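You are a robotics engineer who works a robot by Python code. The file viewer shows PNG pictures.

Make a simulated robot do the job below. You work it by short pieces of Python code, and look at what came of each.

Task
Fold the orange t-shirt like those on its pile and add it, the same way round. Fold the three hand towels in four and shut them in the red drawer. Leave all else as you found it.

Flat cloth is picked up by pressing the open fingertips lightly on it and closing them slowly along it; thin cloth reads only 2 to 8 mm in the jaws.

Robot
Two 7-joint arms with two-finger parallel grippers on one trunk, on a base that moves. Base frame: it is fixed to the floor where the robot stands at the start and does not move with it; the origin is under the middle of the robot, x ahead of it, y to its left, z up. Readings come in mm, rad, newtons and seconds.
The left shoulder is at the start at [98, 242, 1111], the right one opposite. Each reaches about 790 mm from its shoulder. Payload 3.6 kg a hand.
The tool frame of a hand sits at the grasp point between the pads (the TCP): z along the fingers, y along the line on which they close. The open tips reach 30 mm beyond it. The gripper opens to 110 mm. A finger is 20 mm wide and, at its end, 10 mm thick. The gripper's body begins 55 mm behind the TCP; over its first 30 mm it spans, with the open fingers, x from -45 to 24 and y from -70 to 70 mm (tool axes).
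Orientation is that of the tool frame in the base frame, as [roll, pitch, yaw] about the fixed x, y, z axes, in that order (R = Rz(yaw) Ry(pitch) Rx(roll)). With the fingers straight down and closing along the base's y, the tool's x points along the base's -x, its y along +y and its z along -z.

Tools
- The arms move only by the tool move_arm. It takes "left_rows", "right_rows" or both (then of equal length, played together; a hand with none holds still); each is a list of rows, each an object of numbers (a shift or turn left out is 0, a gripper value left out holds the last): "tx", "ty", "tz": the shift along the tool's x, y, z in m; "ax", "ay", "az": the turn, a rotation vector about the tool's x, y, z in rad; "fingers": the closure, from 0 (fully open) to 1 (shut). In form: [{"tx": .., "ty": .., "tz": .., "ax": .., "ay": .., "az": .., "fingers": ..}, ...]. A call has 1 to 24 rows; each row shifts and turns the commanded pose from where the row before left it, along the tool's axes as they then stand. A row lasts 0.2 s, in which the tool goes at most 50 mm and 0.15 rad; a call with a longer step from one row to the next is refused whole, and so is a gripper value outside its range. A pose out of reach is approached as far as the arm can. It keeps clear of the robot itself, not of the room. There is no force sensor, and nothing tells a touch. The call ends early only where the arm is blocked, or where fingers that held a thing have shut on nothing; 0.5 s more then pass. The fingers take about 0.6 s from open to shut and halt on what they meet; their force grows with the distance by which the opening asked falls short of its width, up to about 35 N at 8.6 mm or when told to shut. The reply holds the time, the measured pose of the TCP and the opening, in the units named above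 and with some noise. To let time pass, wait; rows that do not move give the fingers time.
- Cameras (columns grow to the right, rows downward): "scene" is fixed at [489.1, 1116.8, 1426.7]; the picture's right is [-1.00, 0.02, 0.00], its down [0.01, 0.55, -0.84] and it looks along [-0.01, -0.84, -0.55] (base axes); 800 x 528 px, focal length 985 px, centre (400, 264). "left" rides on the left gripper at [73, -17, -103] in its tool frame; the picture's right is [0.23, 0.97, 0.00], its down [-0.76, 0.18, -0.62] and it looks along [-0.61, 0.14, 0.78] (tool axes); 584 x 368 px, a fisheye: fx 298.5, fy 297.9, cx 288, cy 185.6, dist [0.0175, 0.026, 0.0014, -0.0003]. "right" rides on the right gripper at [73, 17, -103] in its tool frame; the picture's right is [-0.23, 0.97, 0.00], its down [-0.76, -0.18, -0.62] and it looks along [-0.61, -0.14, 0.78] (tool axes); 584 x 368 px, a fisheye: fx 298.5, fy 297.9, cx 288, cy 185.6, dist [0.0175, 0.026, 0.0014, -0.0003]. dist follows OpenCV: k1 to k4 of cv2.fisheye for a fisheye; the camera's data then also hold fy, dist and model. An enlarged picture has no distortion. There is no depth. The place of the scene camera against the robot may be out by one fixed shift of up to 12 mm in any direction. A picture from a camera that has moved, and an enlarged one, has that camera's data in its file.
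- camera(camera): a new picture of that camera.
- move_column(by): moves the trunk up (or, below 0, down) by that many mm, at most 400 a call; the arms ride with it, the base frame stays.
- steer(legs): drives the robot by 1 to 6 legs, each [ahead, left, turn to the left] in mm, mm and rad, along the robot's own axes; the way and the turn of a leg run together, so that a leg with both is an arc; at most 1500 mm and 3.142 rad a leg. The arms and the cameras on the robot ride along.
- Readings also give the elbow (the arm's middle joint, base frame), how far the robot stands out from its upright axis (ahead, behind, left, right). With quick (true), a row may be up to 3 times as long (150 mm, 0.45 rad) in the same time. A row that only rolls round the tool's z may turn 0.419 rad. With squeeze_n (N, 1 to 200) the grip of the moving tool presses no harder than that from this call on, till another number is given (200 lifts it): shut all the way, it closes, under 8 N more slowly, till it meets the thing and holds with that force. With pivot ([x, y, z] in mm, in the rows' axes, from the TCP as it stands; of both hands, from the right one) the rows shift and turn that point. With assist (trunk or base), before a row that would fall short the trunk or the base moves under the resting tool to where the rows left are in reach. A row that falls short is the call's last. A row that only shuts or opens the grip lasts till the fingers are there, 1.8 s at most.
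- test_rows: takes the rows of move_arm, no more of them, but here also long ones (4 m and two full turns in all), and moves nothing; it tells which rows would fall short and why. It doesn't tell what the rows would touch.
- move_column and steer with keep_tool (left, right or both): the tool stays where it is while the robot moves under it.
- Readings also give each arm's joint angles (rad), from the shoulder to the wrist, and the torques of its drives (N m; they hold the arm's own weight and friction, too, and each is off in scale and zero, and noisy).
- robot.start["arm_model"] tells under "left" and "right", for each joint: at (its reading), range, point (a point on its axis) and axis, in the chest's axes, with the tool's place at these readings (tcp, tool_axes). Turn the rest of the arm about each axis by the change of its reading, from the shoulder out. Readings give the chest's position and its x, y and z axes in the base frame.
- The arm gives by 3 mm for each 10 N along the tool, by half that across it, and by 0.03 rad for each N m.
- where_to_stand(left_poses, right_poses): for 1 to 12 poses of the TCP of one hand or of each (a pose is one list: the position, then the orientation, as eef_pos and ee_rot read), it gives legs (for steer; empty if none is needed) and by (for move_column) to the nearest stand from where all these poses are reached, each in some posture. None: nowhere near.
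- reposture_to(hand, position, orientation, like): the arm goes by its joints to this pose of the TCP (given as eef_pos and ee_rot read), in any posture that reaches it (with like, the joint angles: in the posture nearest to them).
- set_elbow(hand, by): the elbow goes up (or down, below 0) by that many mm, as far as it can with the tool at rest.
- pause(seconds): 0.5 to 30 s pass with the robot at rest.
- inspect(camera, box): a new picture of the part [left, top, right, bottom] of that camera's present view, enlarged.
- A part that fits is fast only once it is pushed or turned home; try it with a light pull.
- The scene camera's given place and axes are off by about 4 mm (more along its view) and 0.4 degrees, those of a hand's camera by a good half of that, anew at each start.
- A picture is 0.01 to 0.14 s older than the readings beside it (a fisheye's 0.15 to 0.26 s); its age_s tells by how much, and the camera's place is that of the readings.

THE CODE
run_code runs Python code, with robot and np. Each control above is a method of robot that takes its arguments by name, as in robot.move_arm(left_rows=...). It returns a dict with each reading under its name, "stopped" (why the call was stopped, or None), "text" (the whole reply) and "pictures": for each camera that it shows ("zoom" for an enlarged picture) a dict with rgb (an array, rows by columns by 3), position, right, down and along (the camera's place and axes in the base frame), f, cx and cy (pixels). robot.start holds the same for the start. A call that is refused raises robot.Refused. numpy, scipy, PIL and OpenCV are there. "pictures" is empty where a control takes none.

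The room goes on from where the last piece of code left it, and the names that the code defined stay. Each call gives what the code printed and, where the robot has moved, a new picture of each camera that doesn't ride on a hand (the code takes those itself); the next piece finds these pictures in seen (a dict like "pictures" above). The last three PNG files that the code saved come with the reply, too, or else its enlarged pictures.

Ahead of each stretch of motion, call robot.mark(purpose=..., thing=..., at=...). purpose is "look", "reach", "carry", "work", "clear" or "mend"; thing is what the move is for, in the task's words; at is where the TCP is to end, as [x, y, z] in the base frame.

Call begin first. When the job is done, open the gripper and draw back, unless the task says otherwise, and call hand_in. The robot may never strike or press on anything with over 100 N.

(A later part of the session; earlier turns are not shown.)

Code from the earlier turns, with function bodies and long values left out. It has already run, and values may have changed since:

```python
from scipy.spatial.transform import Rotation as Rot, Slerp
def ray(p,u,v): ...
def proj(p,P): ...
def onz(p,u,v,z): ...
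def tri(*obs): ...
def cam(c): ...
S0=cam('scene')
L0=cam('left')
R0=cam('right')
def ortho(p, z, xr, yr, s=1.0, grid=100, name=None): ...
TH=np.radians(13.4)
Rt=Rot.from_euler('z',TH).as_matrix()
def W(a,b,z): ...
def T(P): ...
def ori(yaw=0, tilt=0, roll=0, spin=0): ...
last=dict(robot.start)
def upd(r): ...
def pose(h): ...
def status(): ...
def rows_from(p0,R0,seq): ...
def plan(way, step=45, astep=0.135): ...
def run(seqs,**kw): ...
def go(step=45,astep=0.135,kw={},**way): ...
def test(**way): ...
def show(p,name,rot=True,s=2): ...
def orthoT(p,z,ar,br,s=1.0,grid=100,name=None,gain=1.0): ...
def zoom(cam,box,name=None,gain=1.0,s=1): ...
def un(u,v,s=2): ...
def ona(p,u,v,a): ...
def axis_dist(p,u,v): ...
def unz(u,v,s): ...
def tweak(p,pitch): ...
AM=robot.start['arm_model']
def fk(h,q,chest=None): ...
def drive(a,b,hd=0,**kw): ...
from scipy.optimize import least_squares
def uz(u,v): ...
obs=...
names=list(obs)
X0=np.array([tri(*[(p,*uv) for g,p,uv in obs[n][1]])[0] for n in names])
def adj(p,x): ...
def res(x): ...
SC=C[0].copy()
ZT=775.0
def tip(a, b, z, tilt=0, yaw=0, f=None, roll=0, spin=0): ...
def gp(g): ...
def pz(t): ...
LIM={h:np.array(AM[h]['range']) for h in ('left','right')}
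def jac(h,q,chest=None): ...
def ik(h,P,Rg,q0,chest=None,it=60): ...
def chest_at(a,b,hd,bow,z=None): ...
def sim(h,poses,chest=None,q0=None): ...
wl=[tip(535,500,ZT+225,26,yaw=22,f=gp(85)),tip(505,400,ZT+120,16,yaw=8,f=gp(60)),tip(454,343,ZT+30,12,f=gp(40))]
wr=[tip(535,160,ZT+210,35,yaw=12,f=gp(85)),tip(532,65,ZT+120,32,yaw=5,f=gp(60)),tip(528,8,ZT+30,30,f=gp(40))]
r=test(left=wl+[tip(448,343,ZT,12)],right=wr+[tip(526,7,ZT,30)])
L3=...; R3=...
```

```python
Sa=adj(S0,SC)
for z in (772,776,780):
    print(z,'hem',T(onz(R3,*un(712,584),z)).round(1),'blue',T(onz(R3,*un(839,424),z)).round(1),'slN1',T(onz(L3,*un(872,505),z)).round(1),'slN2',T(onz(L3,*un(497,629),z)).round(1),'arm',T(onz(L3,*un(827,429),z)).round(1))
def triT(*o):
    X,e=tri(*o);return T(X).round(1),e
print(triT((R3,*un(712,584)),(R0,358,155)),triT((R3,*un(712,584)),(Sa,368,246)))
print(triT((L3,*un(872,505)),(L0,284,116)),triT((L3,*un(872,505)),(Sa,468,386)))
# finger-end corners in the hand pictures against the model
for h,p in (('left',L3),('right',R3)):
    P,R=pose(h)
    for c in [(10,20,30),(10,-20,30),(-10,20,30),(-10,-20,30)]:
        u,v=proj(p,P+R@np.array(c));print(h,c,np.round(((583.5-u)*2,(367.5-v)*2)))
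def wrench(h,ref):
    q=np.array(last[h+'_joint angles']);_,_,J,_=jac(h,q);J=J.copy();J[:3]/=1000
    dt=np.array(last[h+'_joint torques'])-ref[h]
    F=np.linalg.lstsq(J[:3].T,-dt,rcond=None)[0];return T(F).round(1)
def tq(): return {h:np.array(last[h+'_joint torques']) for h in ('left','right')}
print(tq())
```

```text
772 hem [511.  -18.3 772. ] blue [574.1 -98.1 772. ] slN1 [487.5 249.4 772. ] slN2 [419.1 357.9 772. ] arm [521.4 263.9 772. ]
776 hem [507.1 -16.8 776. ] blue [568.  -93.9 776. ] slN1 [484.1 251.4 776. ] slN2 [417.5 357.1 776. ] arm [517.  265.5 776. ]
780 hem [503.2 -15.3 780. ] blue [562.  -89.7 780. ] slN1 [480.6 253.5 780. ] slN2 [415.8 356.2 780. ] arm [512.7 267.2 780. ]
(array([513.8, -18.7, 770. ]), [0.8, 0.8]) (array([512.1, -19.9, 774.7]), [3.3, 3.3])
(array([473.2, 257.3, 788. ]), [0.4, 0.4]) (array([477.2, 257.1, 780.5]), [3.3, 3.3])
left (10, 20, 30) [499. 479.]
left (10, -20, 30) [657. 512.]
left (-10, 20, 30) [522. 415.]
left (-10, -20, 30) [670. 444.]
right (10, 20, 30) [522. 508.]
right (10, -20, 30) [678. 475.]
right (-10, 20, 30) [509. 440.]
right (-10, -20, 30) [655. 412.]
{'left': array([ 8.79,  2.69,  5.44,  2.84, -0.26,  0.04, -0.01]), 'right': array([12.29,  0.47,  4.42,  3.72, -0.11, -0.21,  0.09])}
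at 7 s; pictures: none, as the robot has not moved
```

```python
MNT={'left':(np.array([73,-17,-103.]),np.array([[0.23,0.97,0],[-0.76,0.18,-0.62],[-0.61,0.14,0.78]]).T),'right':(np.array([73,17,-103.]),np.array([[-0.23,0.97,0],[-0.76,-0.18,-0.62],[-0.61,-0.14,0.78]]).T)}
for h,p in (('left',L3),('right',R3)):
    P,R=pose(h);MNT[h]=(R.T@(p['position']-P),R.T@np.array([p['right'],p['down'],p['along']]).T);print(MNT[h][0].round(1))
def mnt(p,x):
    q=dict(p);A=np.array([p['right'],p['down'],p['along']]).T
    B=A@Rot.from_rotvec(x[:3]).as_matrix();q['right'],q['down'],q['along']=B.T
    q['position']=np.array(p['position'])+A@x[3:6];return q
def toolcam(h):
    q=dict(L3);q['position']=MNT[h][0];q['right'],q['down'],q['along']=MNT[h][1].T;return q
fo={'left':[((10,55,30),(389,440)),((-10,55,30),(416,386)),((10,-55,30),(806,523)),((-10,-55,30),(808,459)),((10,20,30),(510,466)),((10,-20,30),(671,503)),((-10,20,30),(529,411))],
'right':[((10,55,30),(372,543)),((-10,55,30),(369,473)),((10,-55,30),(804,452)),((-10,-55,30),(776,397)),((10,20,30),(511,519)),((10,-20,30),(680,483)),((-10,-20,30),(657,421))]}
obs['hemN'][1].append(('R3',R3,un(712,584)));obs['blueC'][1].append(('R3',R3,un(839,424)));obs['greenC'][1].append(('R3',R3,un(846,353)))
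obs['slN1'][1].append(('L3',L3,un(872,505)));obs['slN2'][1].append(('L3',L3,un(497,629)));obs['armN'][1].append(('L3',L3,un(827,429)))
G=['S','L0','R0','L1','R1','L2','R2','L3','R3'];NG=len(G)
def res(x,pr=False):
    C=x[:6*NG].reshape(NG,6);M={'left':x[6*NG:6*NG+6],'right':x[6*NG+6:6*NG+12]};fg=x[6*NG+12:6*NG+15];zt=x[6*NG+15];X=x[6*NG+16:].reshape(-1,3);r=[]
    for i,g in enumerate(G):
        r+=list(C[i,:3]/np.radians(0.4 if g=='S' else 0.3))+list(C[i,3:]/(7 if g=='S' else 2))
    for h in M:
        r+=list(M[h][:3]/np.radians(0.4))+list(M[h][3:]/2)
        for c,uv in fo[h]:
            c=np.array(c,float)+np.array([np.sign(c[0])*fg[0],np.sign(c[1])*fg[1],fg[2]])
            u,v=proj(mnt(toolcam(h),M[h]),c);e=np.array([u,v])-un(*uv);r+=list(e/1.0)
            if pr: print(h,e.round(1),end=' ')
    r+=list(fg/2)
    for i,j in ((3,5),(4,6)): r+=list((C[i,:3]-C[j,:3])/np.radians(0.2))+list((C[i,3:]-C[j,3:])/2)
    for n,P in zip(names,X):
        if obs[n][0]: r.append((P[2]-zt)/1.0)
        for g,p,uv in obs[n][1]:
            if g!='S': p=mnt(p,M['left' if g[0]=='L' else 'right'])
            o,d=ray(adj(p,C[G.index(g)]),*uv);e=(P-o)/np.linalg.norm(P-o)-d
            r+=list(e/(0.003 if p['f']<400 else 0.0015))
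    return np.array(r)
sol=least_squares(res,np.r_[np.zeros(6*NG+15),778,X0.ravel()],x_scale='jac',loss='soft_l1')
x=sol.x;res(x,True);C=x[:6*NG].reshape(NG,6);MC={'left':x[6*NG:6*NG+6],'right':x[6*NG+6:6*NG+12]}
print('\nz cloth',x[6*NG+15],sol.cost,'finger',x[6*NG+12:6*NG+15].round(1))
for h in MC: print(h,np.degrees(MC[h][:3]).round(2),MC[h][3:].round(1))
for g,c in zip(G,C): print(g,np.degrees(T(c[:3])).round(2),T(c[3:]).round(1))
PT={n:T(P) for n,P in zip(names,x[6*NG+16:].reshape(-1,3))}
for n in PT: print(n,PT[n].round(1),end='; ')
SC=C[0].copy()
```

```text
[  71.8  -17.8 -102.9]
[  73.4   17.4 -103.5]
left [ 0.  -0.1] left [0.5 0.1] left [-0.2 -0.6] left [-0.5 -0.3] left [ 0.5 -1.2] left [-0.   0.9] left [-0.3  1. ] right [-0.1  0.2] right [-0.2 -1.3] right [ 0.4 -0.1] right [0.2 0.7] right [-0.3  0.3] right [0.4 0. ] right [-0.2 -0.1] 
z cloth 779.1093734560178 32.24961932132387 finger [-0.5  1.1  0.1]
left [0.12 0.33 0.3 ] [ 2.  -1.1 -3.9]
right [-0.3   0.31  0.09] [-1.7  1.4  3. ]
S [ 0.19  0.09 -0.2 ] [-3.5 -1.5 -1.3]
L0 [-0.19 -0.13 -0.  ] [ 0.7 -1.   0.7]
R0 [0.05 0.09 0.03] [-0.6  0.2 -0.1]
L1 [0.09 0.21 0.03] [ 0.4  0.7 -0.6]
R1 [ 0.13 -0.14  0.07] [-0.8 -0.2  0.7]
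L2 [ 0.08  0.06 -0.01] [ 0.2  0.2 -0.1]
R2 [ 0.07 -0.06 -0.02] [-0.4 -0.7 -0.3]
L3 [0.11 0.02 0.18] [ 0.2  2.4 -1.3]
R3 [-0.01 -0.03 -0.05] [ 1.  -0.8  1. ]
hemN [510.7 -18.9 779. ]; armN [509.3 272.9 778.8]; slN1 [475.5 259.2 779.7]; slN2 [411.8 361.6 778.9]; blueC [571.3 -95.3 779. ]; greenC [ 629.3 -136.7  779.4]; hemF [870.3 -21.2 779.3]; colF [750.7 477.3 778.8]; colN [637.1 477.9 779.2]; slF1 [911.7 255.8 779.1]; slF2 [970.8 351.4 779.1]; armF [873.8 267.2 779.1]; eye [790.5 631.8 811.9]; topNL [731.8 778.8 805.2]; botNL [729.5 775.5 785.7]; pcolN [765.7 798.6 806.3]; tail [892.4 654.4 812.9]; topNR [747.4 568.1 807.6]; botNR [737.7 566.1 785.6]; topFL [921.5 790.6 808.9]; topFR [924.4 573.8 809.1]; sock [825.5 902.4 779.6];
at 7 s; pictures: none, as the robot has not moved
```

```python
def fix(c,p): return adj(p,SC) if c=='scene' else mnt(p,MC[c])
def cam(c): return fix(c,robot.camera(camera=c)['pictures'][c])
_zoom=zoom
def zoom(c,box,name=None,gain=1.0,s=1): return fix(c,_zoom(c,box,name,gain,s))
def tipz(h):
    p,R=pose(h);q=T(p+30*R[:,2]);q[2]-=10*abs(R[2,0]);return q.round(1)
ZT=777.0
wl=[tip(446,344,ZT+10,12),tip(446,344,ZT,12)];wr=[tip(525,9,ZT+10,30),tip(525,9,ZT,30)]
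ref=tq()
go(left=wl,right=wr,step=12);status()
for h in ('left','right'): print(h,tipz(h),wrench(h,ref),last[h+'_joint torques'])
L4=cam('left');R4=cam('right');show(L4,'a.png');show(R4,'b.png')
```

```text
left T [440.3 343.3 815. ] z [ 0.22 -0.01 -0.98] y [-0.    1.   -0.01] gap 39.8 elbow [330. 614. 921.] q [ 0.82  0.78 -1.03  2.46  1.63 -2.36  2.21]
right T [509.    8.9 810. ] z [ 0.51  0.   -0.86] y [-0.  1.  0.] gap 40.0 elbow [ 426. -257. 1088.] q [ 1.75  0.72 -2.11  2.36  1.06 -1.59  2.35]
base [ 82. 174.] -0.009 chest [ 159.  173. 1116.] bow 12.2 trunk [-229.0, 534.0] t 7.8 stopped None
left [446.8 343.1 783.6] [ 4.   0.6 21.2] [2.25, 3.49, -0.45, -0.03, 0.93, 0.75, -0.08]
right [524.2   9.  779.1] [3.6 1.3 4.5] [9.69, 0.71, 2.11, 4.45, 0.67, 0.38, 0.16]
at 8 s; pictures: scene, a.png, b.png
```

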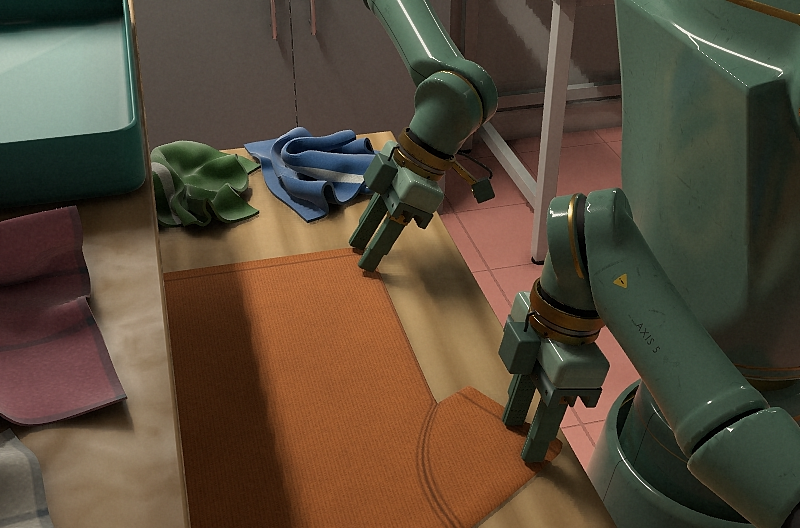

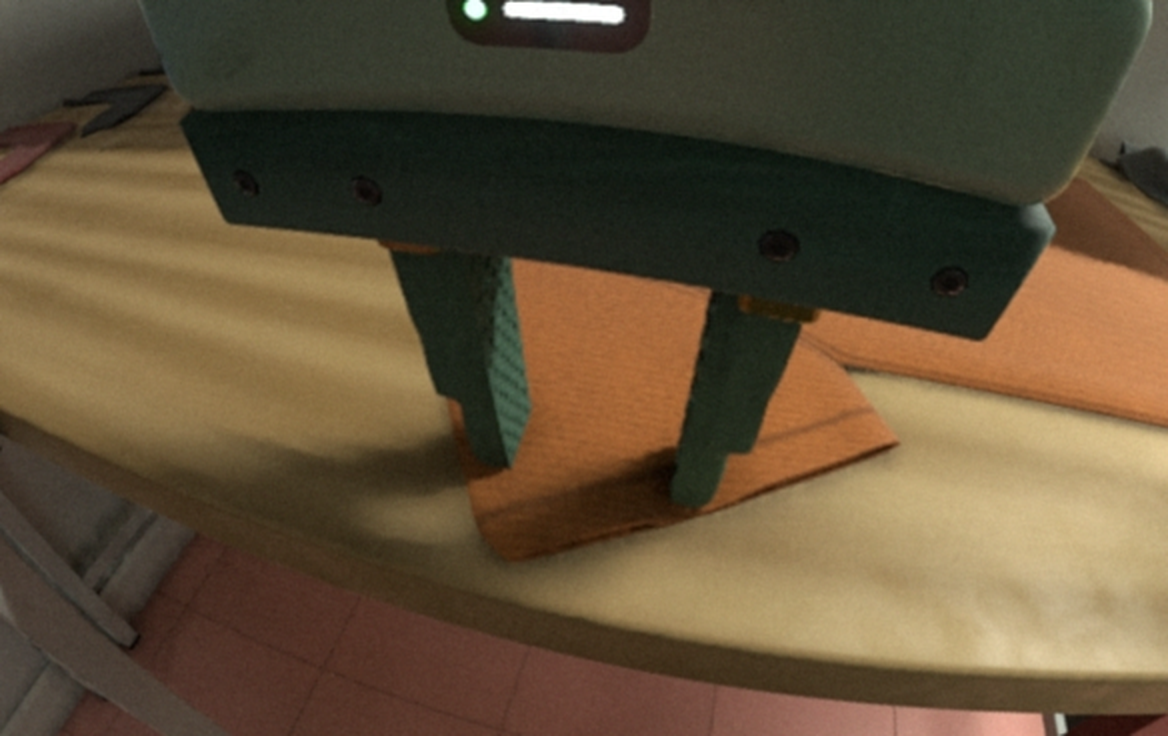

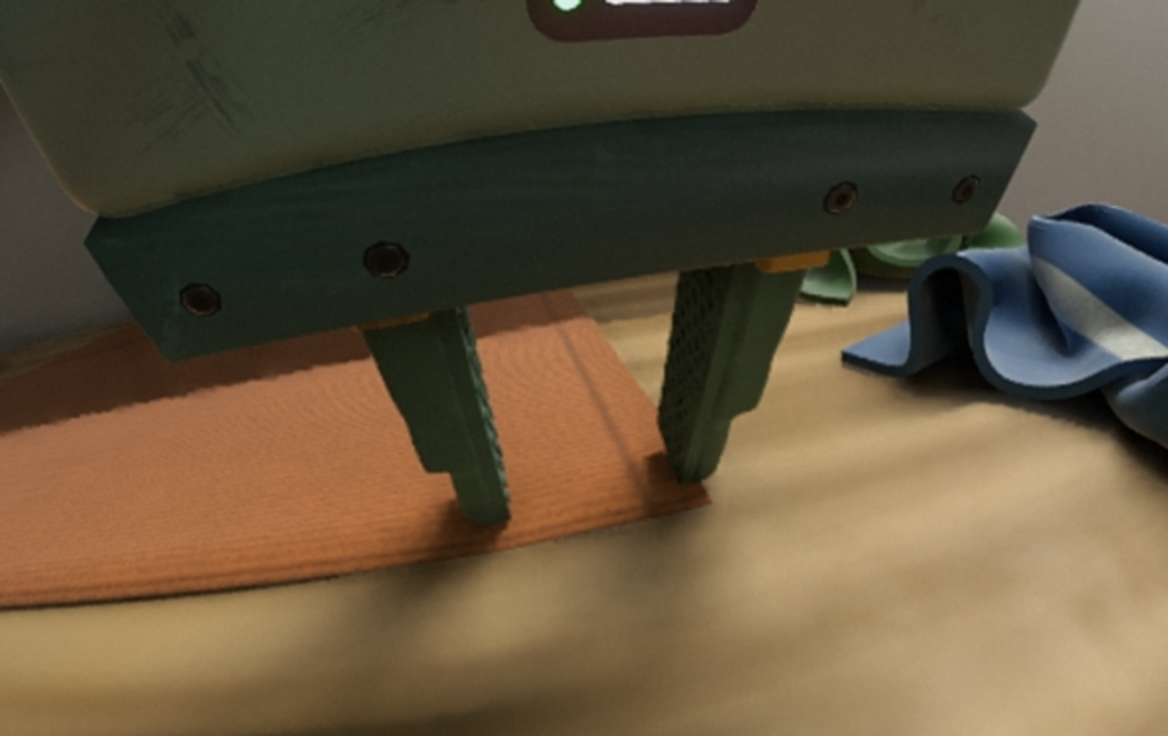

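```python
robot.mark(purpose='work',thing='orange t-shirt',at=wl[-1][0].round().tolist())
r=upd(robot.move_arm(left_rows=[dict(tz=-0.003)],right_rows=[dict(tz=0.001)]))
for h in ('left','right'): print(h,tipz(h),wrench(h,ref))
```

```text
left [446.  343.4 783.6] [ 3.6  1.7 14.9]
right [524.3   8.9 779. ] [ 0.3 -0.2  9. ]
at 8 s; pictures: scene
```

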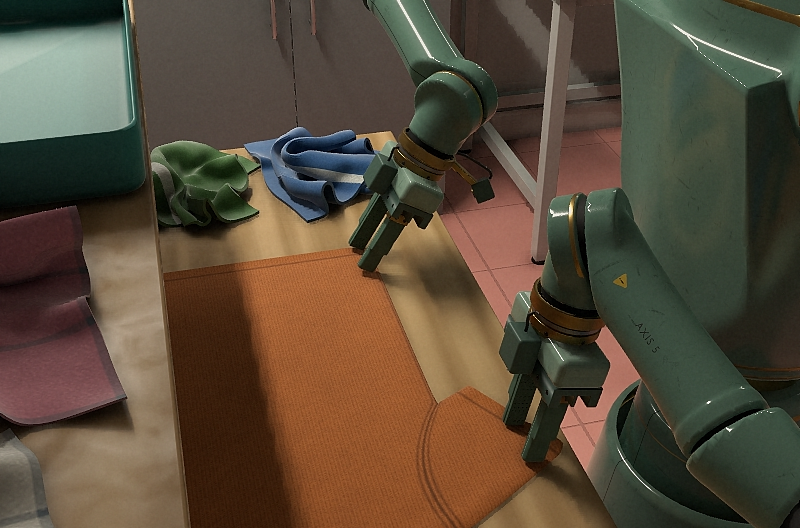

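```python
cmd={'left':(wl[-1][0]-3*wl[-1][1][:,2],wl[-1][1]),'right':(wr[-1][0]+1*wr[-1][1][:,2],wr[-1][1])}
def meas(h): return np.array(last[h+'_eef_pos'],float),Rot.from_euler('xyz',last[h+'_ee_rot']).as_matrix()
def pose(h): return cmd[h]
def resync(hs=('left','right')):
    for h in hs: cmd[h]=meas(h)
def tipz(h):
    p,R=meas(h);q=T(p+30*R[:,2]);q[2]-=10*abs(R[2,0]);return q.round(1)
def status():
    for h in ('left','right'):
        p,R=meas(h); Rr=Rt.T@R;pts=fk(h,last[h+'_joint angles'])[2]
        print(h,'tip',tipz(h),'lag',T(p-cmd[h][0]).round(1),'z',Rr[:,2].round(2),'gap',last[h+'_finger_gap'],'elb',T(last[h+'_elbow']).round(0),'wr',T(pts[5]).round(0),'q',np.round(last[h+'_joint angles'],2))
    x,y,hd=last['robot x, y, heading']
    print('base',T([x,y,0]).round(0)[:2],round(hd-TH,3),'chest',T(last['chest position']).round(0),'bow',np.round(np.degrees(np.arccos(last['chest axes'][2][2])),1),'trunk',last['trunk travel left (down, up)'],'t',last['time_s'],'stopped',last['stopped'])
def run(seqs,**kw):
    hs=list(seqs);n=len(seqs[hs[0]])
    allrows={h:rows_from(*pose(h),seqs[h]) for h in hs}
    nch=int(np.ceil(n/24)); sz=int(np.ceil(n/nch))
    for i in range(0,n,sz):
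        r=upd(robot.move_arm(**{h+'_rows':allrows[h][i:i+sz] for h in hs},**kw))
        for h in hs: cmd[h]=seqs[h][min(i+sz,n)-1][:2]
        err={h:round(float(np.linalg.norm(meas(h)[0]-cmd[h][0])),1) for h in hs}
        if r['stopped'] or max(err.values())>14:
            print('STOP',r['stopped'],err); print(r['text'][:500]); resync(hs); return False
    return True
def pinch(hs,g0,shift={},rate=7,g1=0):
    n=int(np.ceil(abs(g0-g1)/rate));seqs={}
    for h in hs:
        p,R=pose(h);d=W(*shift.get(h,(0,0,0)))
        seqs[h]=[(p+d*(j/n),R,gp(g0+(g1-g0)*j/n)) for j in range(1,n+1)]
        seqs[h].append(seqs[h][-1])
    return run(seqs)
pinch(['left','right'],40,{'right':(0,7,0)});status()
L4=cam('left');R4=cam('right');show(L4,'a.png');show(R4,'b.png')
```

```text
left tip [445.2 342.2 783.8] lag [-0.4 -1.8  3.8] z [ 0.21 -0.   -0.98] gap 3.4 elb [332. 613. 922.] wr [ 398.  342. 1001.] q [ 0.83  0.77 -1.05  2.47  1.64 -2.37  2.24]
right tip [524.9  15.8 778.9] lag [-0.6 -0.1  2.8] z [ 0.5  -0.   -0.87] gap 3.1 elb [ 432. -250. 1087.] wr [414.  16. 975.] q [ 1.75  0.69 -2.09  2.34  1.09 -1.6   2.37]
base [ 82. 174.] -0.009 chest [ 159.  172. 1116.] bow 12.6 trunk [-229.0, 534.0] t 9.9 stopped None
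at 10 s; pictures: scene, a.png, b.png
```

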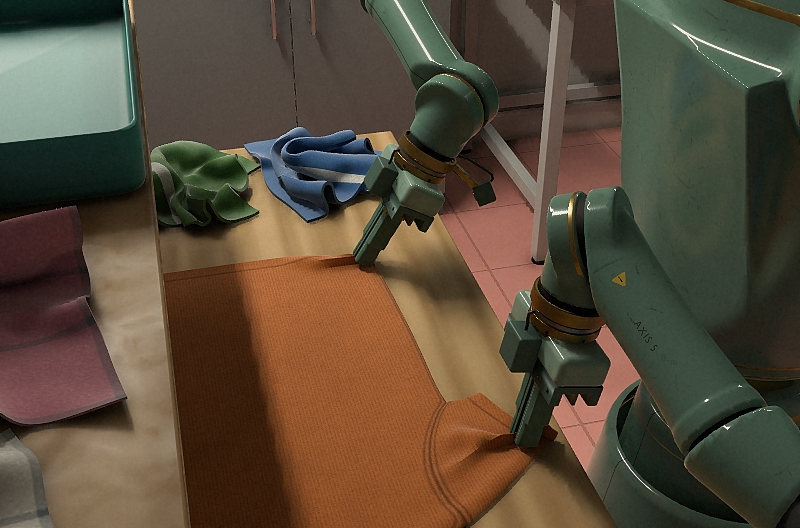

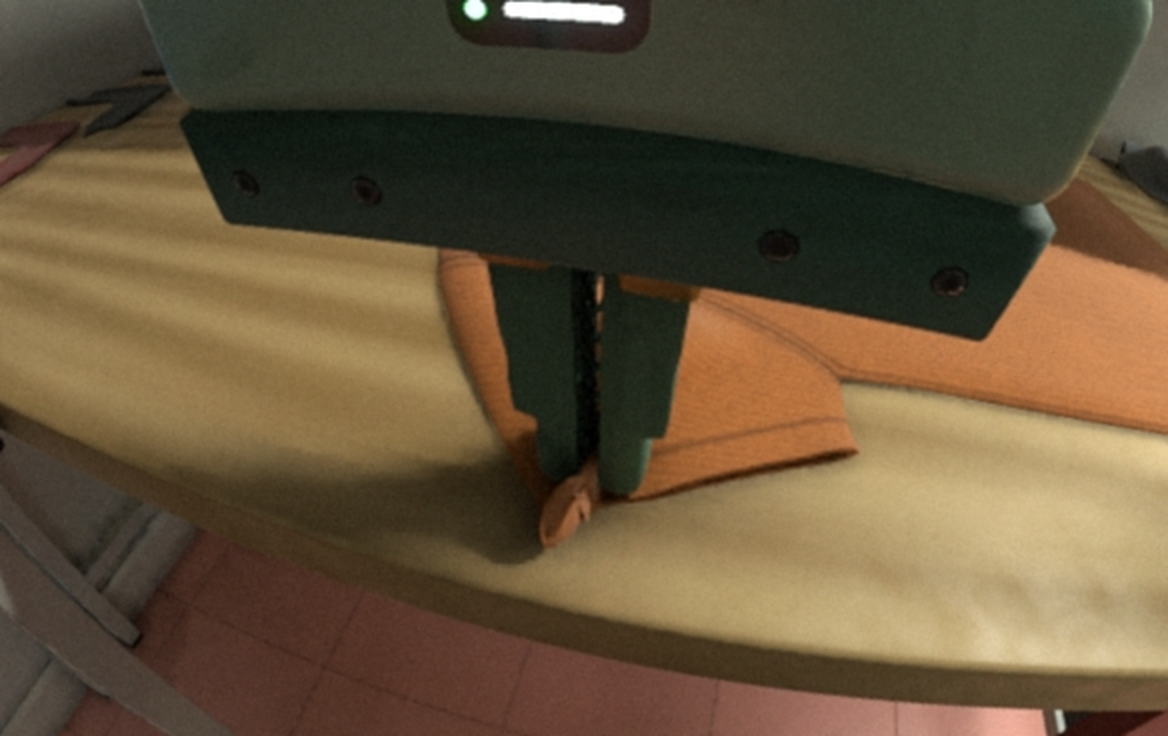

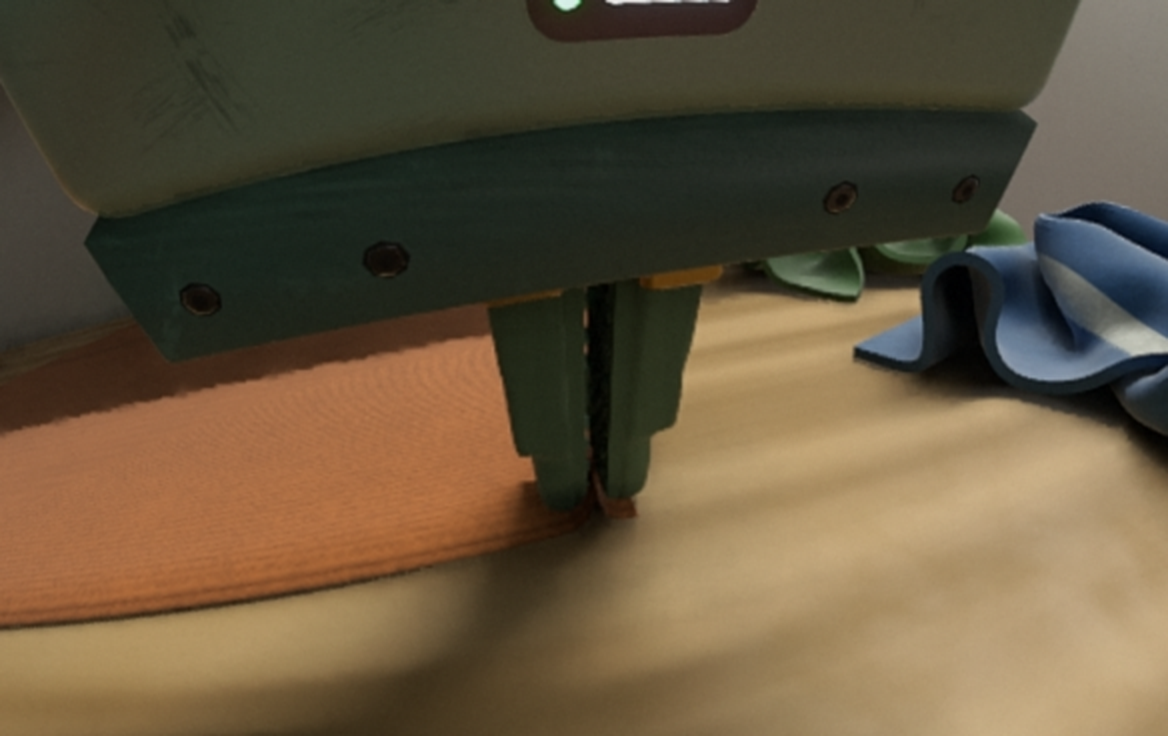

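```python
ZL,ZR=783.0,779.0
def shelf_clear(h,poses,chest=None):
    q=np.array(last[h+'_joint angles']);m=1e9;we=0
    for P,Rg,*_ in poses:
        q,e,pts=ik(h,P,Rg,q,chest);we=max(we,e)
        el,wr_=T(pts[3]),T(pts[5]);tc=T(P)
        for A,B in ((el,wr_),(wr_,tc)):
            for s in np.linspace(0,1,8):
                X=A+(B-A)*s;m=min(m,np.hypot(max(750-X[0],0),max(1100-X[2],X[2]-1230,0)))
    return round(m),round(we)
wl=[tip(a,342,ZL+z,t) for a,z,t in [(452,25,11),(482,72,9),(540,108,7),(600,104,5),(652,74,3),(702,42,0),(742,14,-3)]]
wr=[tip(a,14,ZR+z,t) for a,z,t in [(526,12,28),(541,36,21),(568,55,12),(598,57,3),(625,47,-5),(649,31,-12),(667,13,-18)]]
sq=plan(dict(left=wl,right=wr),step=30,astep=0.1)
print(shelf_clear('left',sq['left']),shelf_clear('right',sq['right']),len(sq['left']))
r=test(left=wl,right=wr)
if 'every row' in r['text']:
    robot.mark(purpose='work',thing='orange t-shirt',at=wl[-1][0].round().tolist())
    run(sq);status()
    L4=cam('left');R4=cam('right');show(L4,'a.png');show(R4,'b.png')
```

```text
(72, 0) (91, 0) 17
every row is in reach
left tip [741.8 342.1 797.4] lag [-0.2  0.1  0.4] z [-0.05 -0.   -1.  ] gap 3.4 elb [ 477.  429. 1012.] wr [ 753.  342. 1018.] q [ 1.4   0.12 -0.81  0.69  1.53 -2.12  1.11]
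right tip [666.7  14.1 792.1] lag [-0.4  0.2  0.1] z [-0.31 -0.   -0.95] gap 3.1 elb [ 486. -114. 1082.] wr [ 733.   15. 1006.] q [ 1.72  0.22 -1.89  0.83  2.52 -1.87  1.15]
base [ 82. 174.] -0.009 chest [ 160.  173. 1116.] bow 12.6 trunk [-229.0, 534.0] t 13.8 stopped None
at 14 s; pictures: scene, a.png, b.png
```

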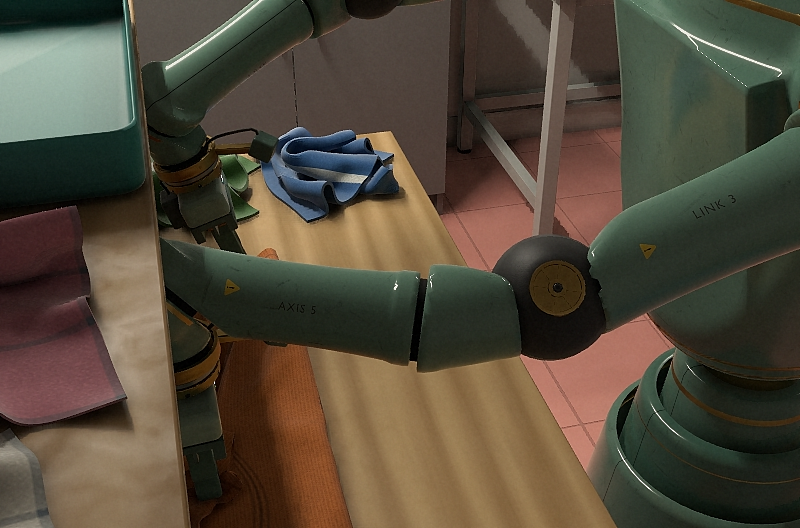

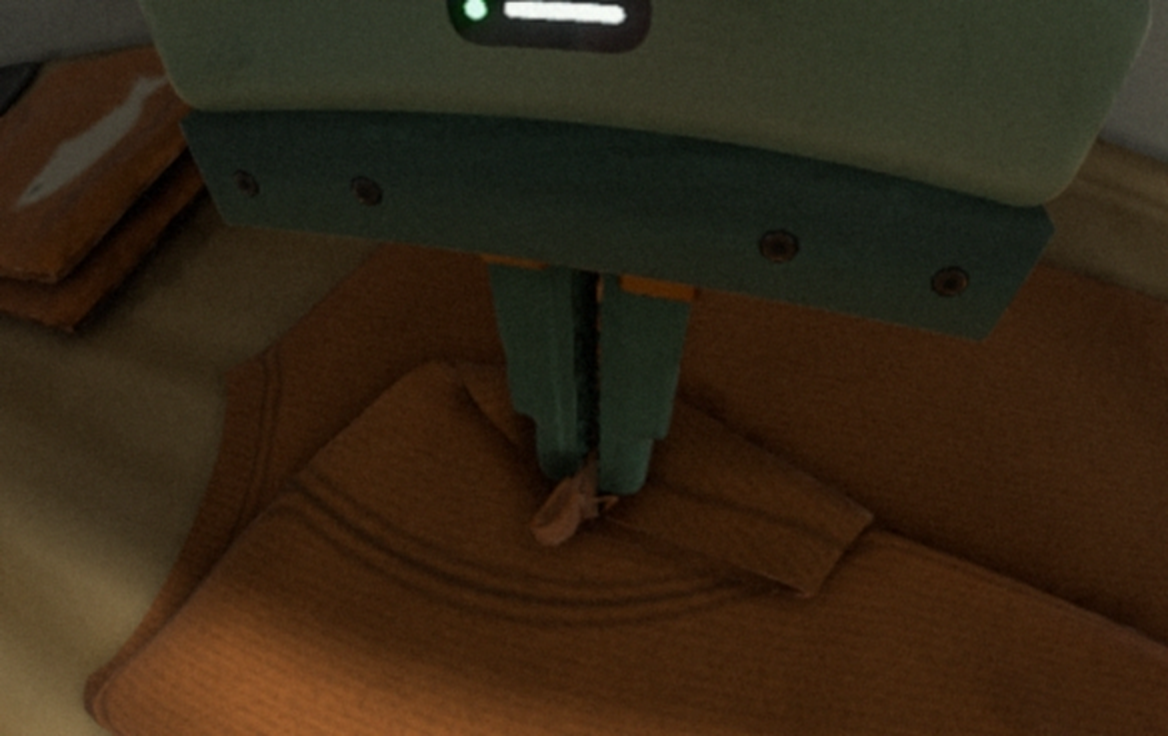

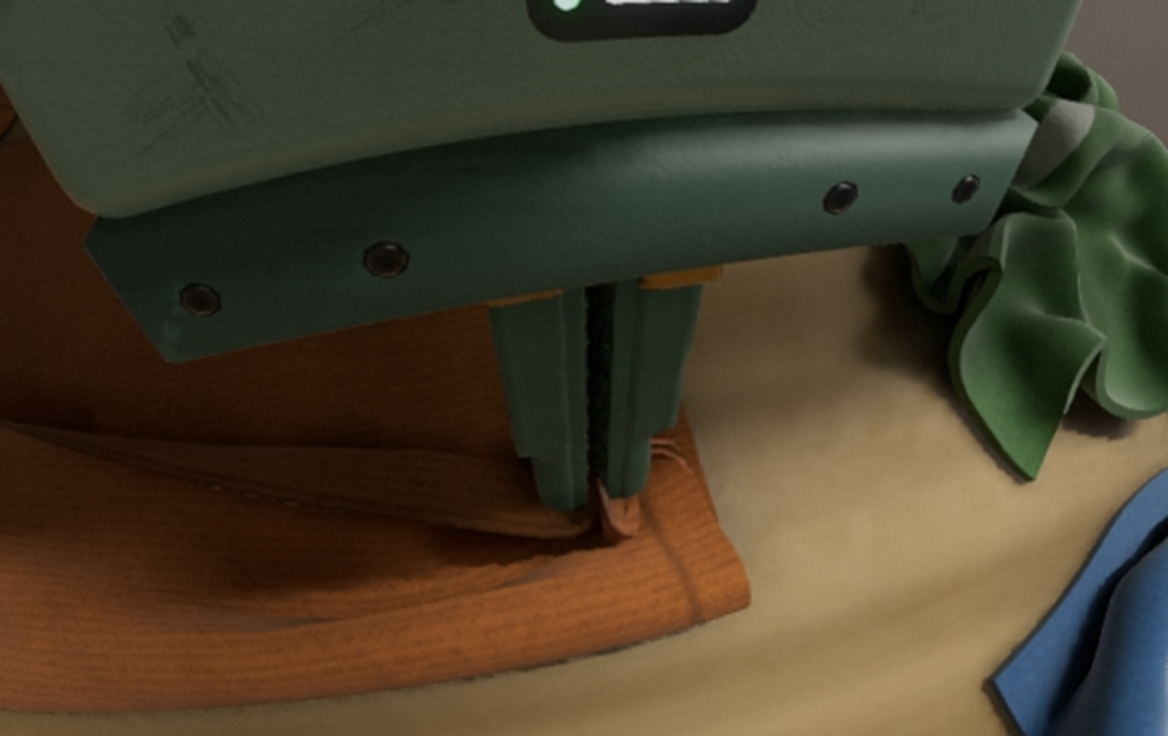

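```python
S=cam('scene')
for uv in [(307,352),(330,440),(351,526)]: print('S',T(onz(S,*uv,781)).round(0))
for uv in [(748,605),(500,668),(200,706),(20,708),(690,430)]: print('R',T(onz(R4,*un(*uv),779)).round(0))
for uv in [(86,705),(226,378),(440,362),(875,517),(810,596),(1160,650)]: print('L',T(onz(L4,*un(*uv),785)).round(0))
zoom('right',[170,20,350,200],'a.png',gain=1.6,s=1.6);zoom('left',[130,20,430,220],'b.png',gain=1.8,s=1.6)
```

```text
S [620. 167. 781.]
S [622. 302. 781.]
S [625. 408. 781.]
R [621. -22. 779.]
R [620.  47. 779.]
R [619. 136. 779.]
R [619. 209. 779.]
R [674. -19. 779.]
L [628. 469. 785.]
L [745. 478. 785.]
L [769. 400. 785.]
L [743. 262. 785.]
L [718. 280. 785.]
L [710. 158. 785.]
at 14 s; pictures: a.png, b.png
```

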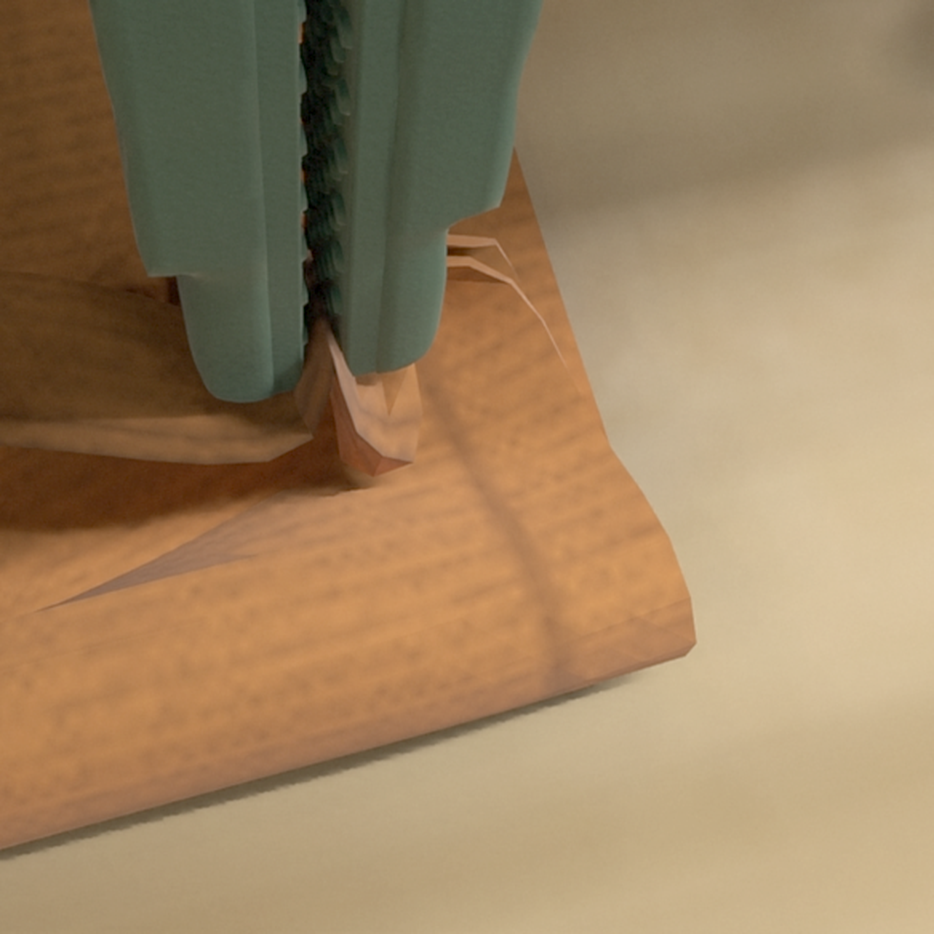

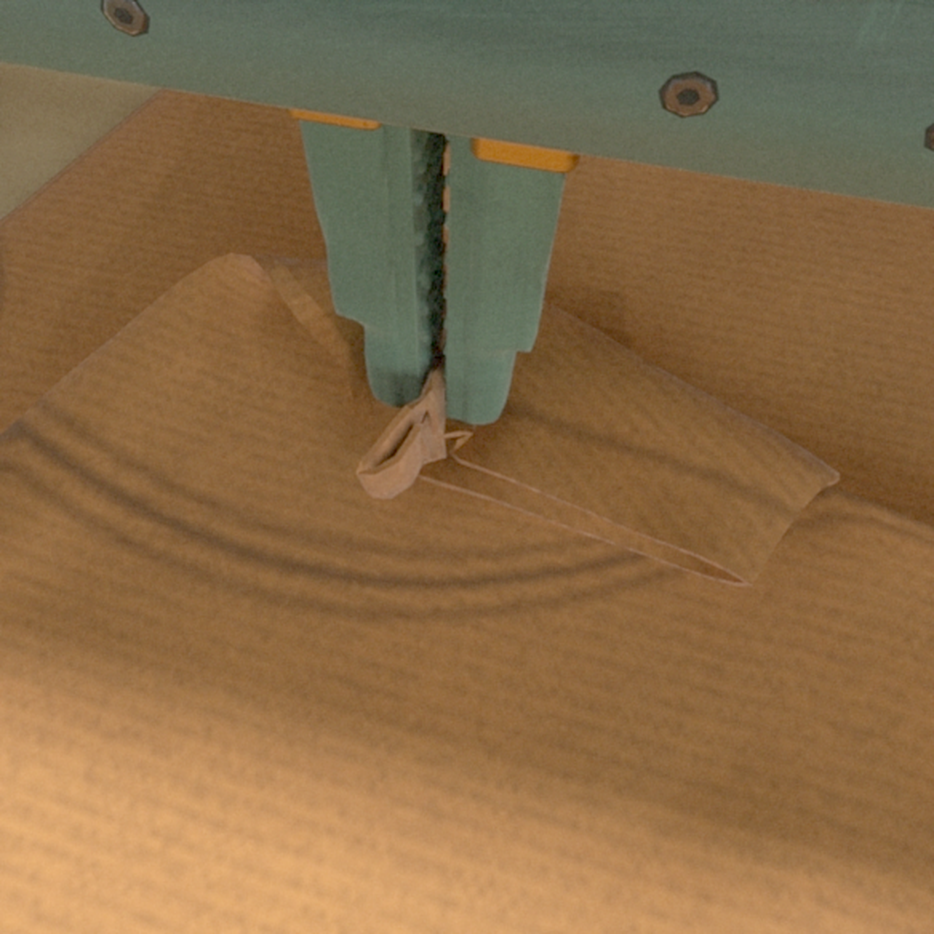

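```python
wl=[tip(a,342,ZL+z,t) for a,z,t in [(670,68,3),(605,135,6),(545,128,8),(492,88,9),(545,100,5),(600,92,0),(650,62,-8),(690,26,-17)]]
wr=[tip(a,12,ZR+z,t) for a,z,t in [(645,42,-10),(608,72,0),(572,64,10),(544,40,18),(563,46,6),(588,46,-8),(608,38,-21),(624,24,-34)]]
sq=plan(dict(left=wl,right=wr),step=36,astep=0.125)
print(shelf_clear('left',sq['left']),shelf_clear('right',sq['right']),len(sq['left']))
r=test(left=wl,right=wr)
if 'every row' in r['text']:
    robot.mark(purpose='mend',thing='orange t-shirt',at=wl[-1][0].round().tolist())
    run(sq);status()
    L4=cam('left');R4=cam('right');show(L4,'a.png');show(R4,'b.png')
```

```text
(65, 0) (87, 0) 18
every row is in reach
left tip [689.8 341.4 809.2] lag [-0.2 -0.6  0.2] z [-0.29  0.   -0.96] gap 3.4 elb [ 480.  436. 1022.] wr [ 753.  342. 1024.] q [ 1.44  0.15 -0.94  0.7   1.99 -2.46  1.39]
right tip [623.8  12.2 802.7] lag [-0.2  0.3 -0.3] z [-0.56 -0.   -0.83] gap 3.1 elb [ 486.  -89. 1066.] wr [747.  13. 992.] q [ 1.67  0.15 -1.86  0.64  2.85 -2.3   1.32]
base [ 82. 174.] -0.009 chest [ 160.  173. 1116.] bow 12.6 trunk [-229.0, 534.0] t 18.4 stopped None
at 19 s; pictures: scene, a.png, b.png
```

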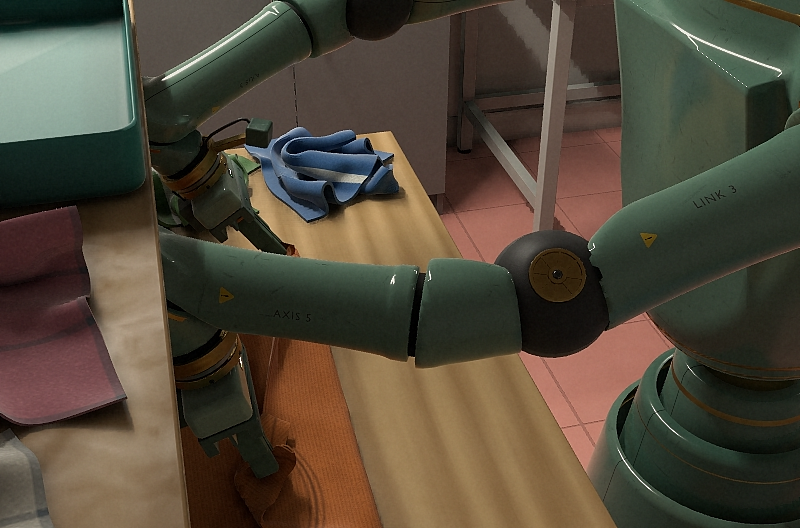

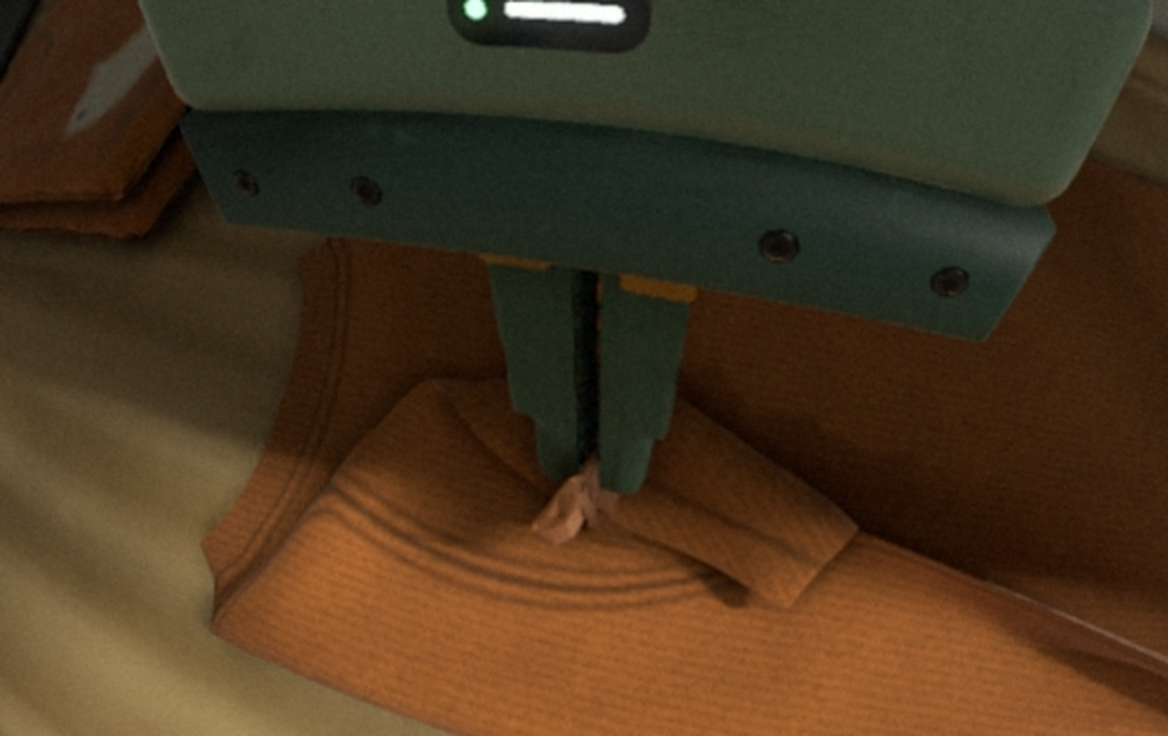

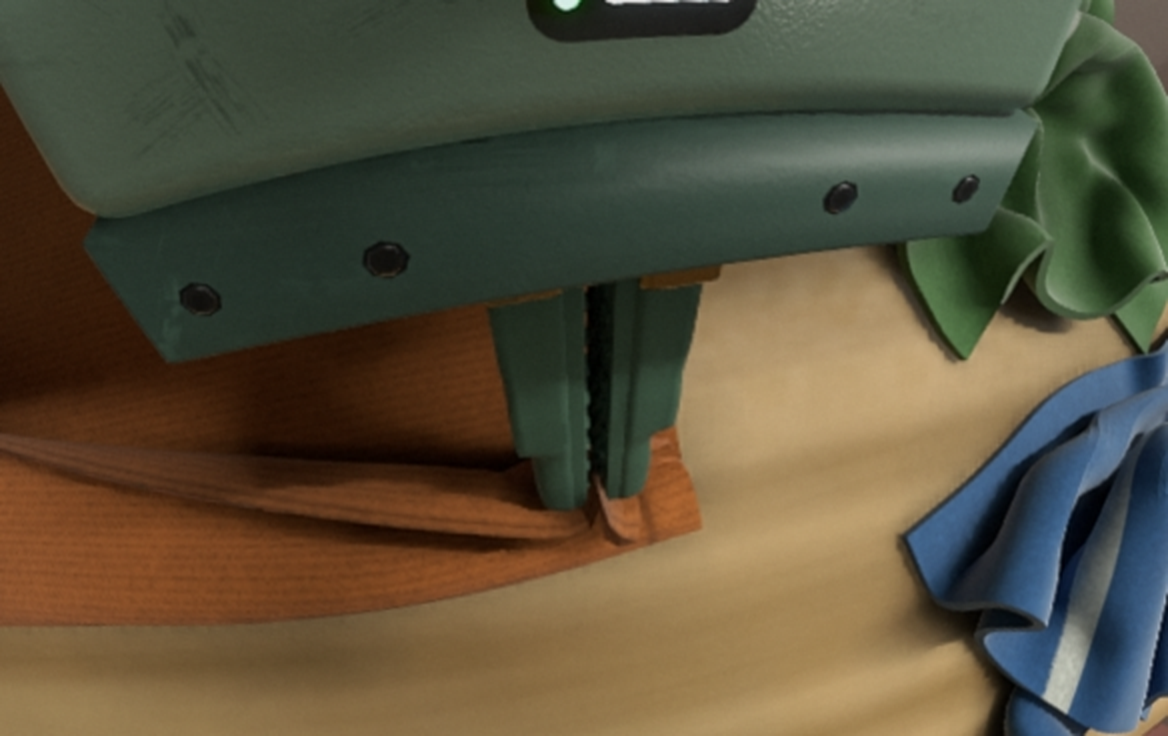

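```python
S=cam('scene')
for uv in [(332,350),(357,440),(381,526)]: print('S',T(onz(S,*uv,781)).round(0))
for uv in [(702,528),(450,597),(200,624),(20,626)]: print('R',T(onz(R4,*un(*uv),781)).round(0))
for uv in [(211,630),(440,730),(202,545),(302,255)]: print('L',T(onz(L4,*un(*uv),785)).round(0))
```

```text
S [594. 170. 781.]
S [598. 308. 781.]
S [601. 414. 781.]
R [594. -21. 781.]
R [590.  58. 781.]
R [591. 143. 781.]
R [595. 225. 781.]
L [603. 461. 785.]
L [601. 373. 785.]
L [631. 475. 785.]
L [749. 478. 785.]
at 19 s; pictures: none, as the robot has not moved
```

```python
wl=[tip(692,342,ZL+27,-16,f=gp(20)),tip(698,342,ZL+28,-14,f=gp(40)),tip(704,342,ZL+28,-12,f=gp(40))]
wr=[tip(626,12,ZR+25,-33,f=gp(20)),tip(632,10,ZR+26,-31,f=gp(40)),tip(638,8,ZR+26,-29,f=gp(40))]
robot.mark(purpose='clear',thing='orange t-shirt',at=wl[-1][0].round().tolist())
go(left=wl,right=wr);status()
L4=cam('left');R4=cam('right');show(L4,'a.png');show(R4,'b.png')
```

```text
left tip [702.8 342.2 812.3] lag [-1.1  0.3  1.3] z [-0.21 -0.   -0.98] gap 40.3 elb [ 478.  445. 1018.] wr [ 748.  343. 1030.] q [ 1.43  0.18 -0.93  0.77  1.9  -2.37  1.35]
right tip [638.    8.7 804.5] lag [-0.   0.8 -0.5] z [-0.48 -0.   -0.87] gap 40.0 elb [ 485. -104. 1066.] wr [ 744.    9. 1002.] q [ 1.66  0.2  -1.74  0.72  2.68 -2.24  1.32]
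base [ 82. 174.] -0.009 chest [ 160.  173. 1116.] bow 12.6 trunk [-229.0, 534.0] t 20.6 stopped None
at 21 s; pictures: scene, a.png, b.png
```

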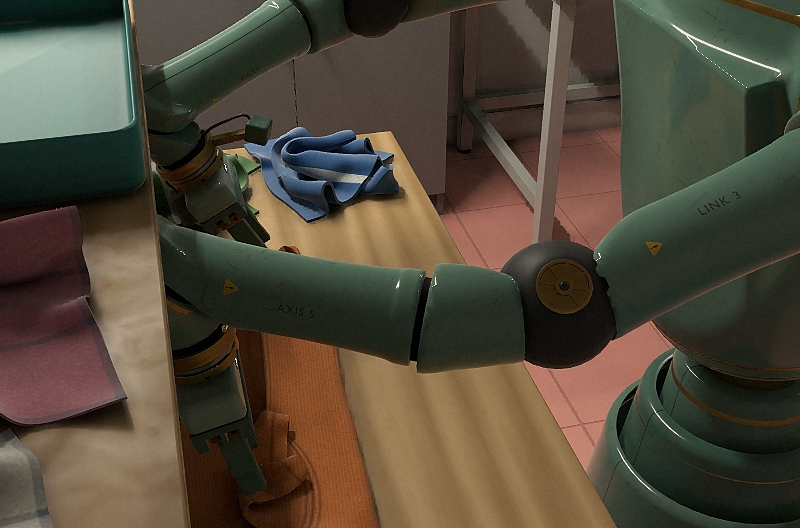

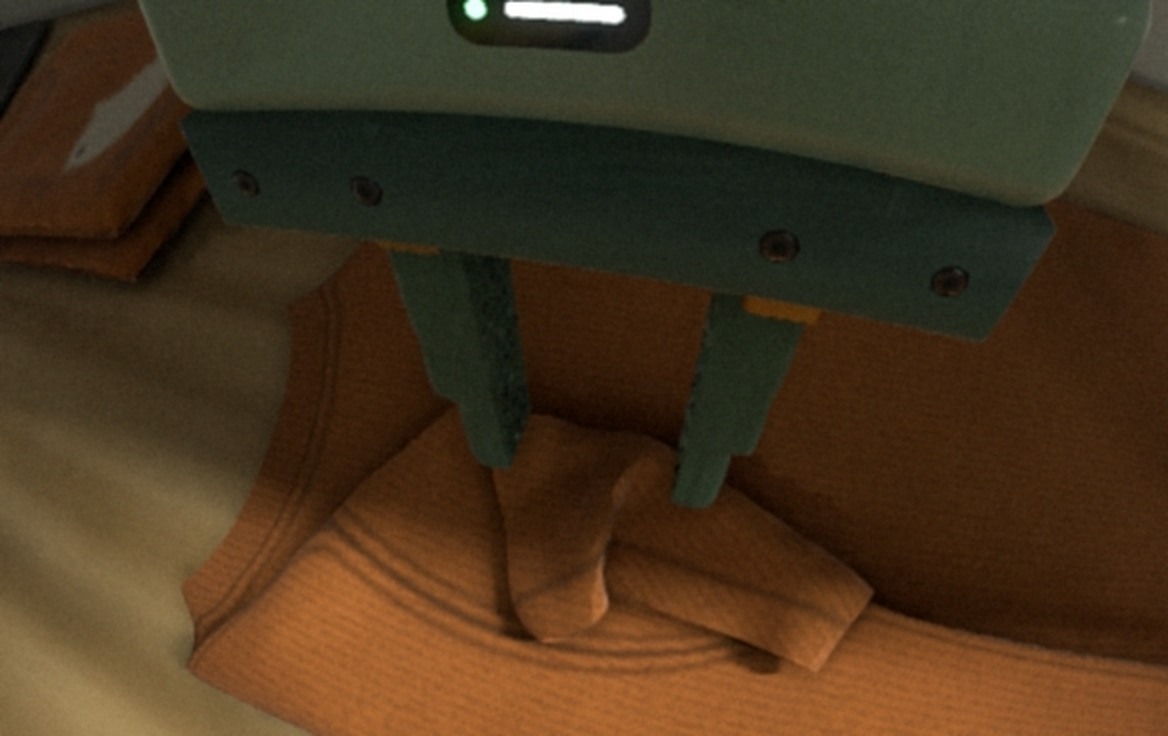

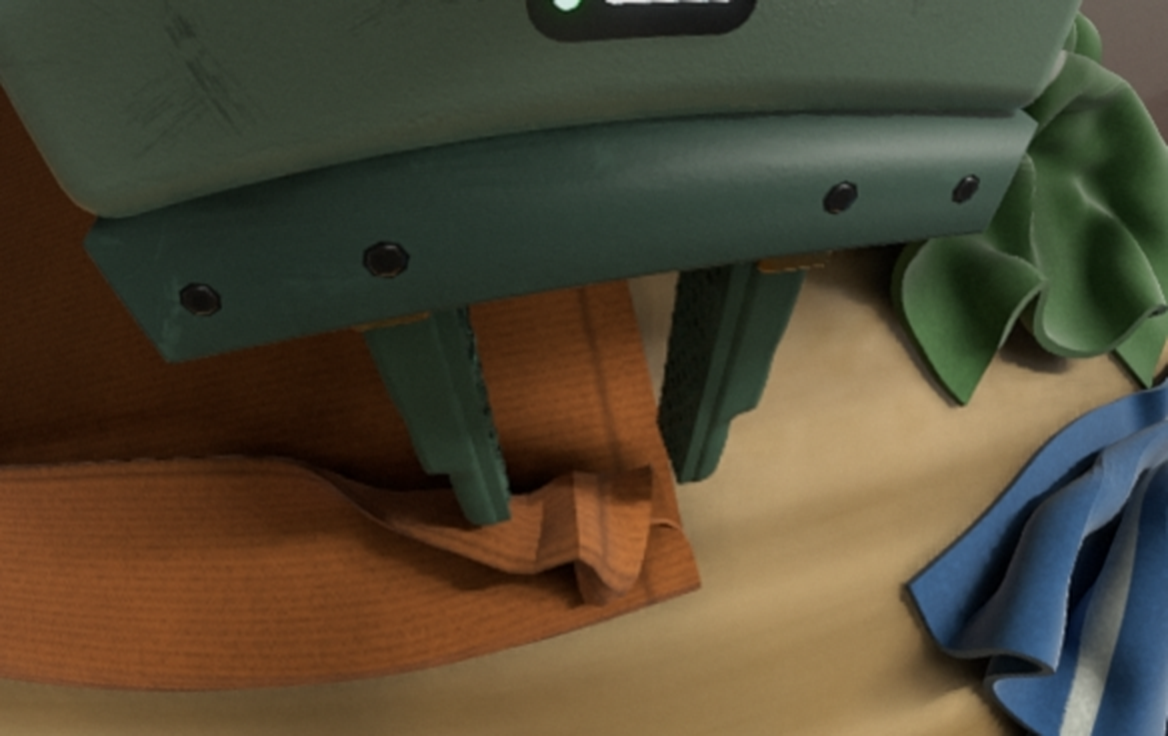

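```python
wl=[tip(665,325,ZL+34,-5,f=gp(42)),tip(634,320,ZL+24,2),tip(636,320,ZL+7,3),tip(690,320,ZL+5,4),tip(740,322,ZL+5,6),tip(785,326,ZL+6,12),tip(792,326,ZL+22,14)]
wr=[tip(612,10,ZR+42,-15,f=gp(22)),tip(586,10,ZR+30,-4),tip(590,10,ZR+12,0),tip(625,10,ZR+8,2),tip(660,9,ZR+6,3),tip(698,8,ZR+5,5),tip(706,8,ZR+22,6)]
sq=plan(dict(left=wl,right=wr),step=[40,40,25,22,22,22,25],astep=0.135)
print(shelf_clear('left',sq['left']),shelf_clear('right',sq['right']),len(sq['left']))
r=test(left=wl,right=wr)
if 'every row' in r['text']:
    robot.mark(purpose='work',thing='orange t-shirt',at=wl[-1][0].round().tolist())
    run(sq);status()
    L4=cam('left');R4=cam('right');show(L4,'a.png');show(R4,'b.png')
```

```text
(75, 0) (90, 0) 14
every row is in reach
left tip [791.  326.6 805.7] lag [-1.   0.4  0.7] z [ 0.24  0.   -0.97] gap 40.3 elb [ 473.  442. 1003.] wr [ 738.  325. 1022.] q [ 1.37  0.17 -0.88  0.85  1.3  -1.8   1.06]
right tip [706.2   8.4 800.9] lag [ 0.3  0.6 -0.1] z [ 0.1  -0.01 -0.99] gap 22.0 elb [ 467. -178. 1067.] wr [ 683.   10. 1021.] q [ 1.64  0.44 -1.62  1.26  1.88 -1.62  1.32]
base [ 82. 174.] -0.009 chest [ 160.  173. 1116.] bow 12.7 trunk [-229.0, 534.0] t 23.8 stopped None
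at 24 s; pictures: scene, a.png, b.png
```

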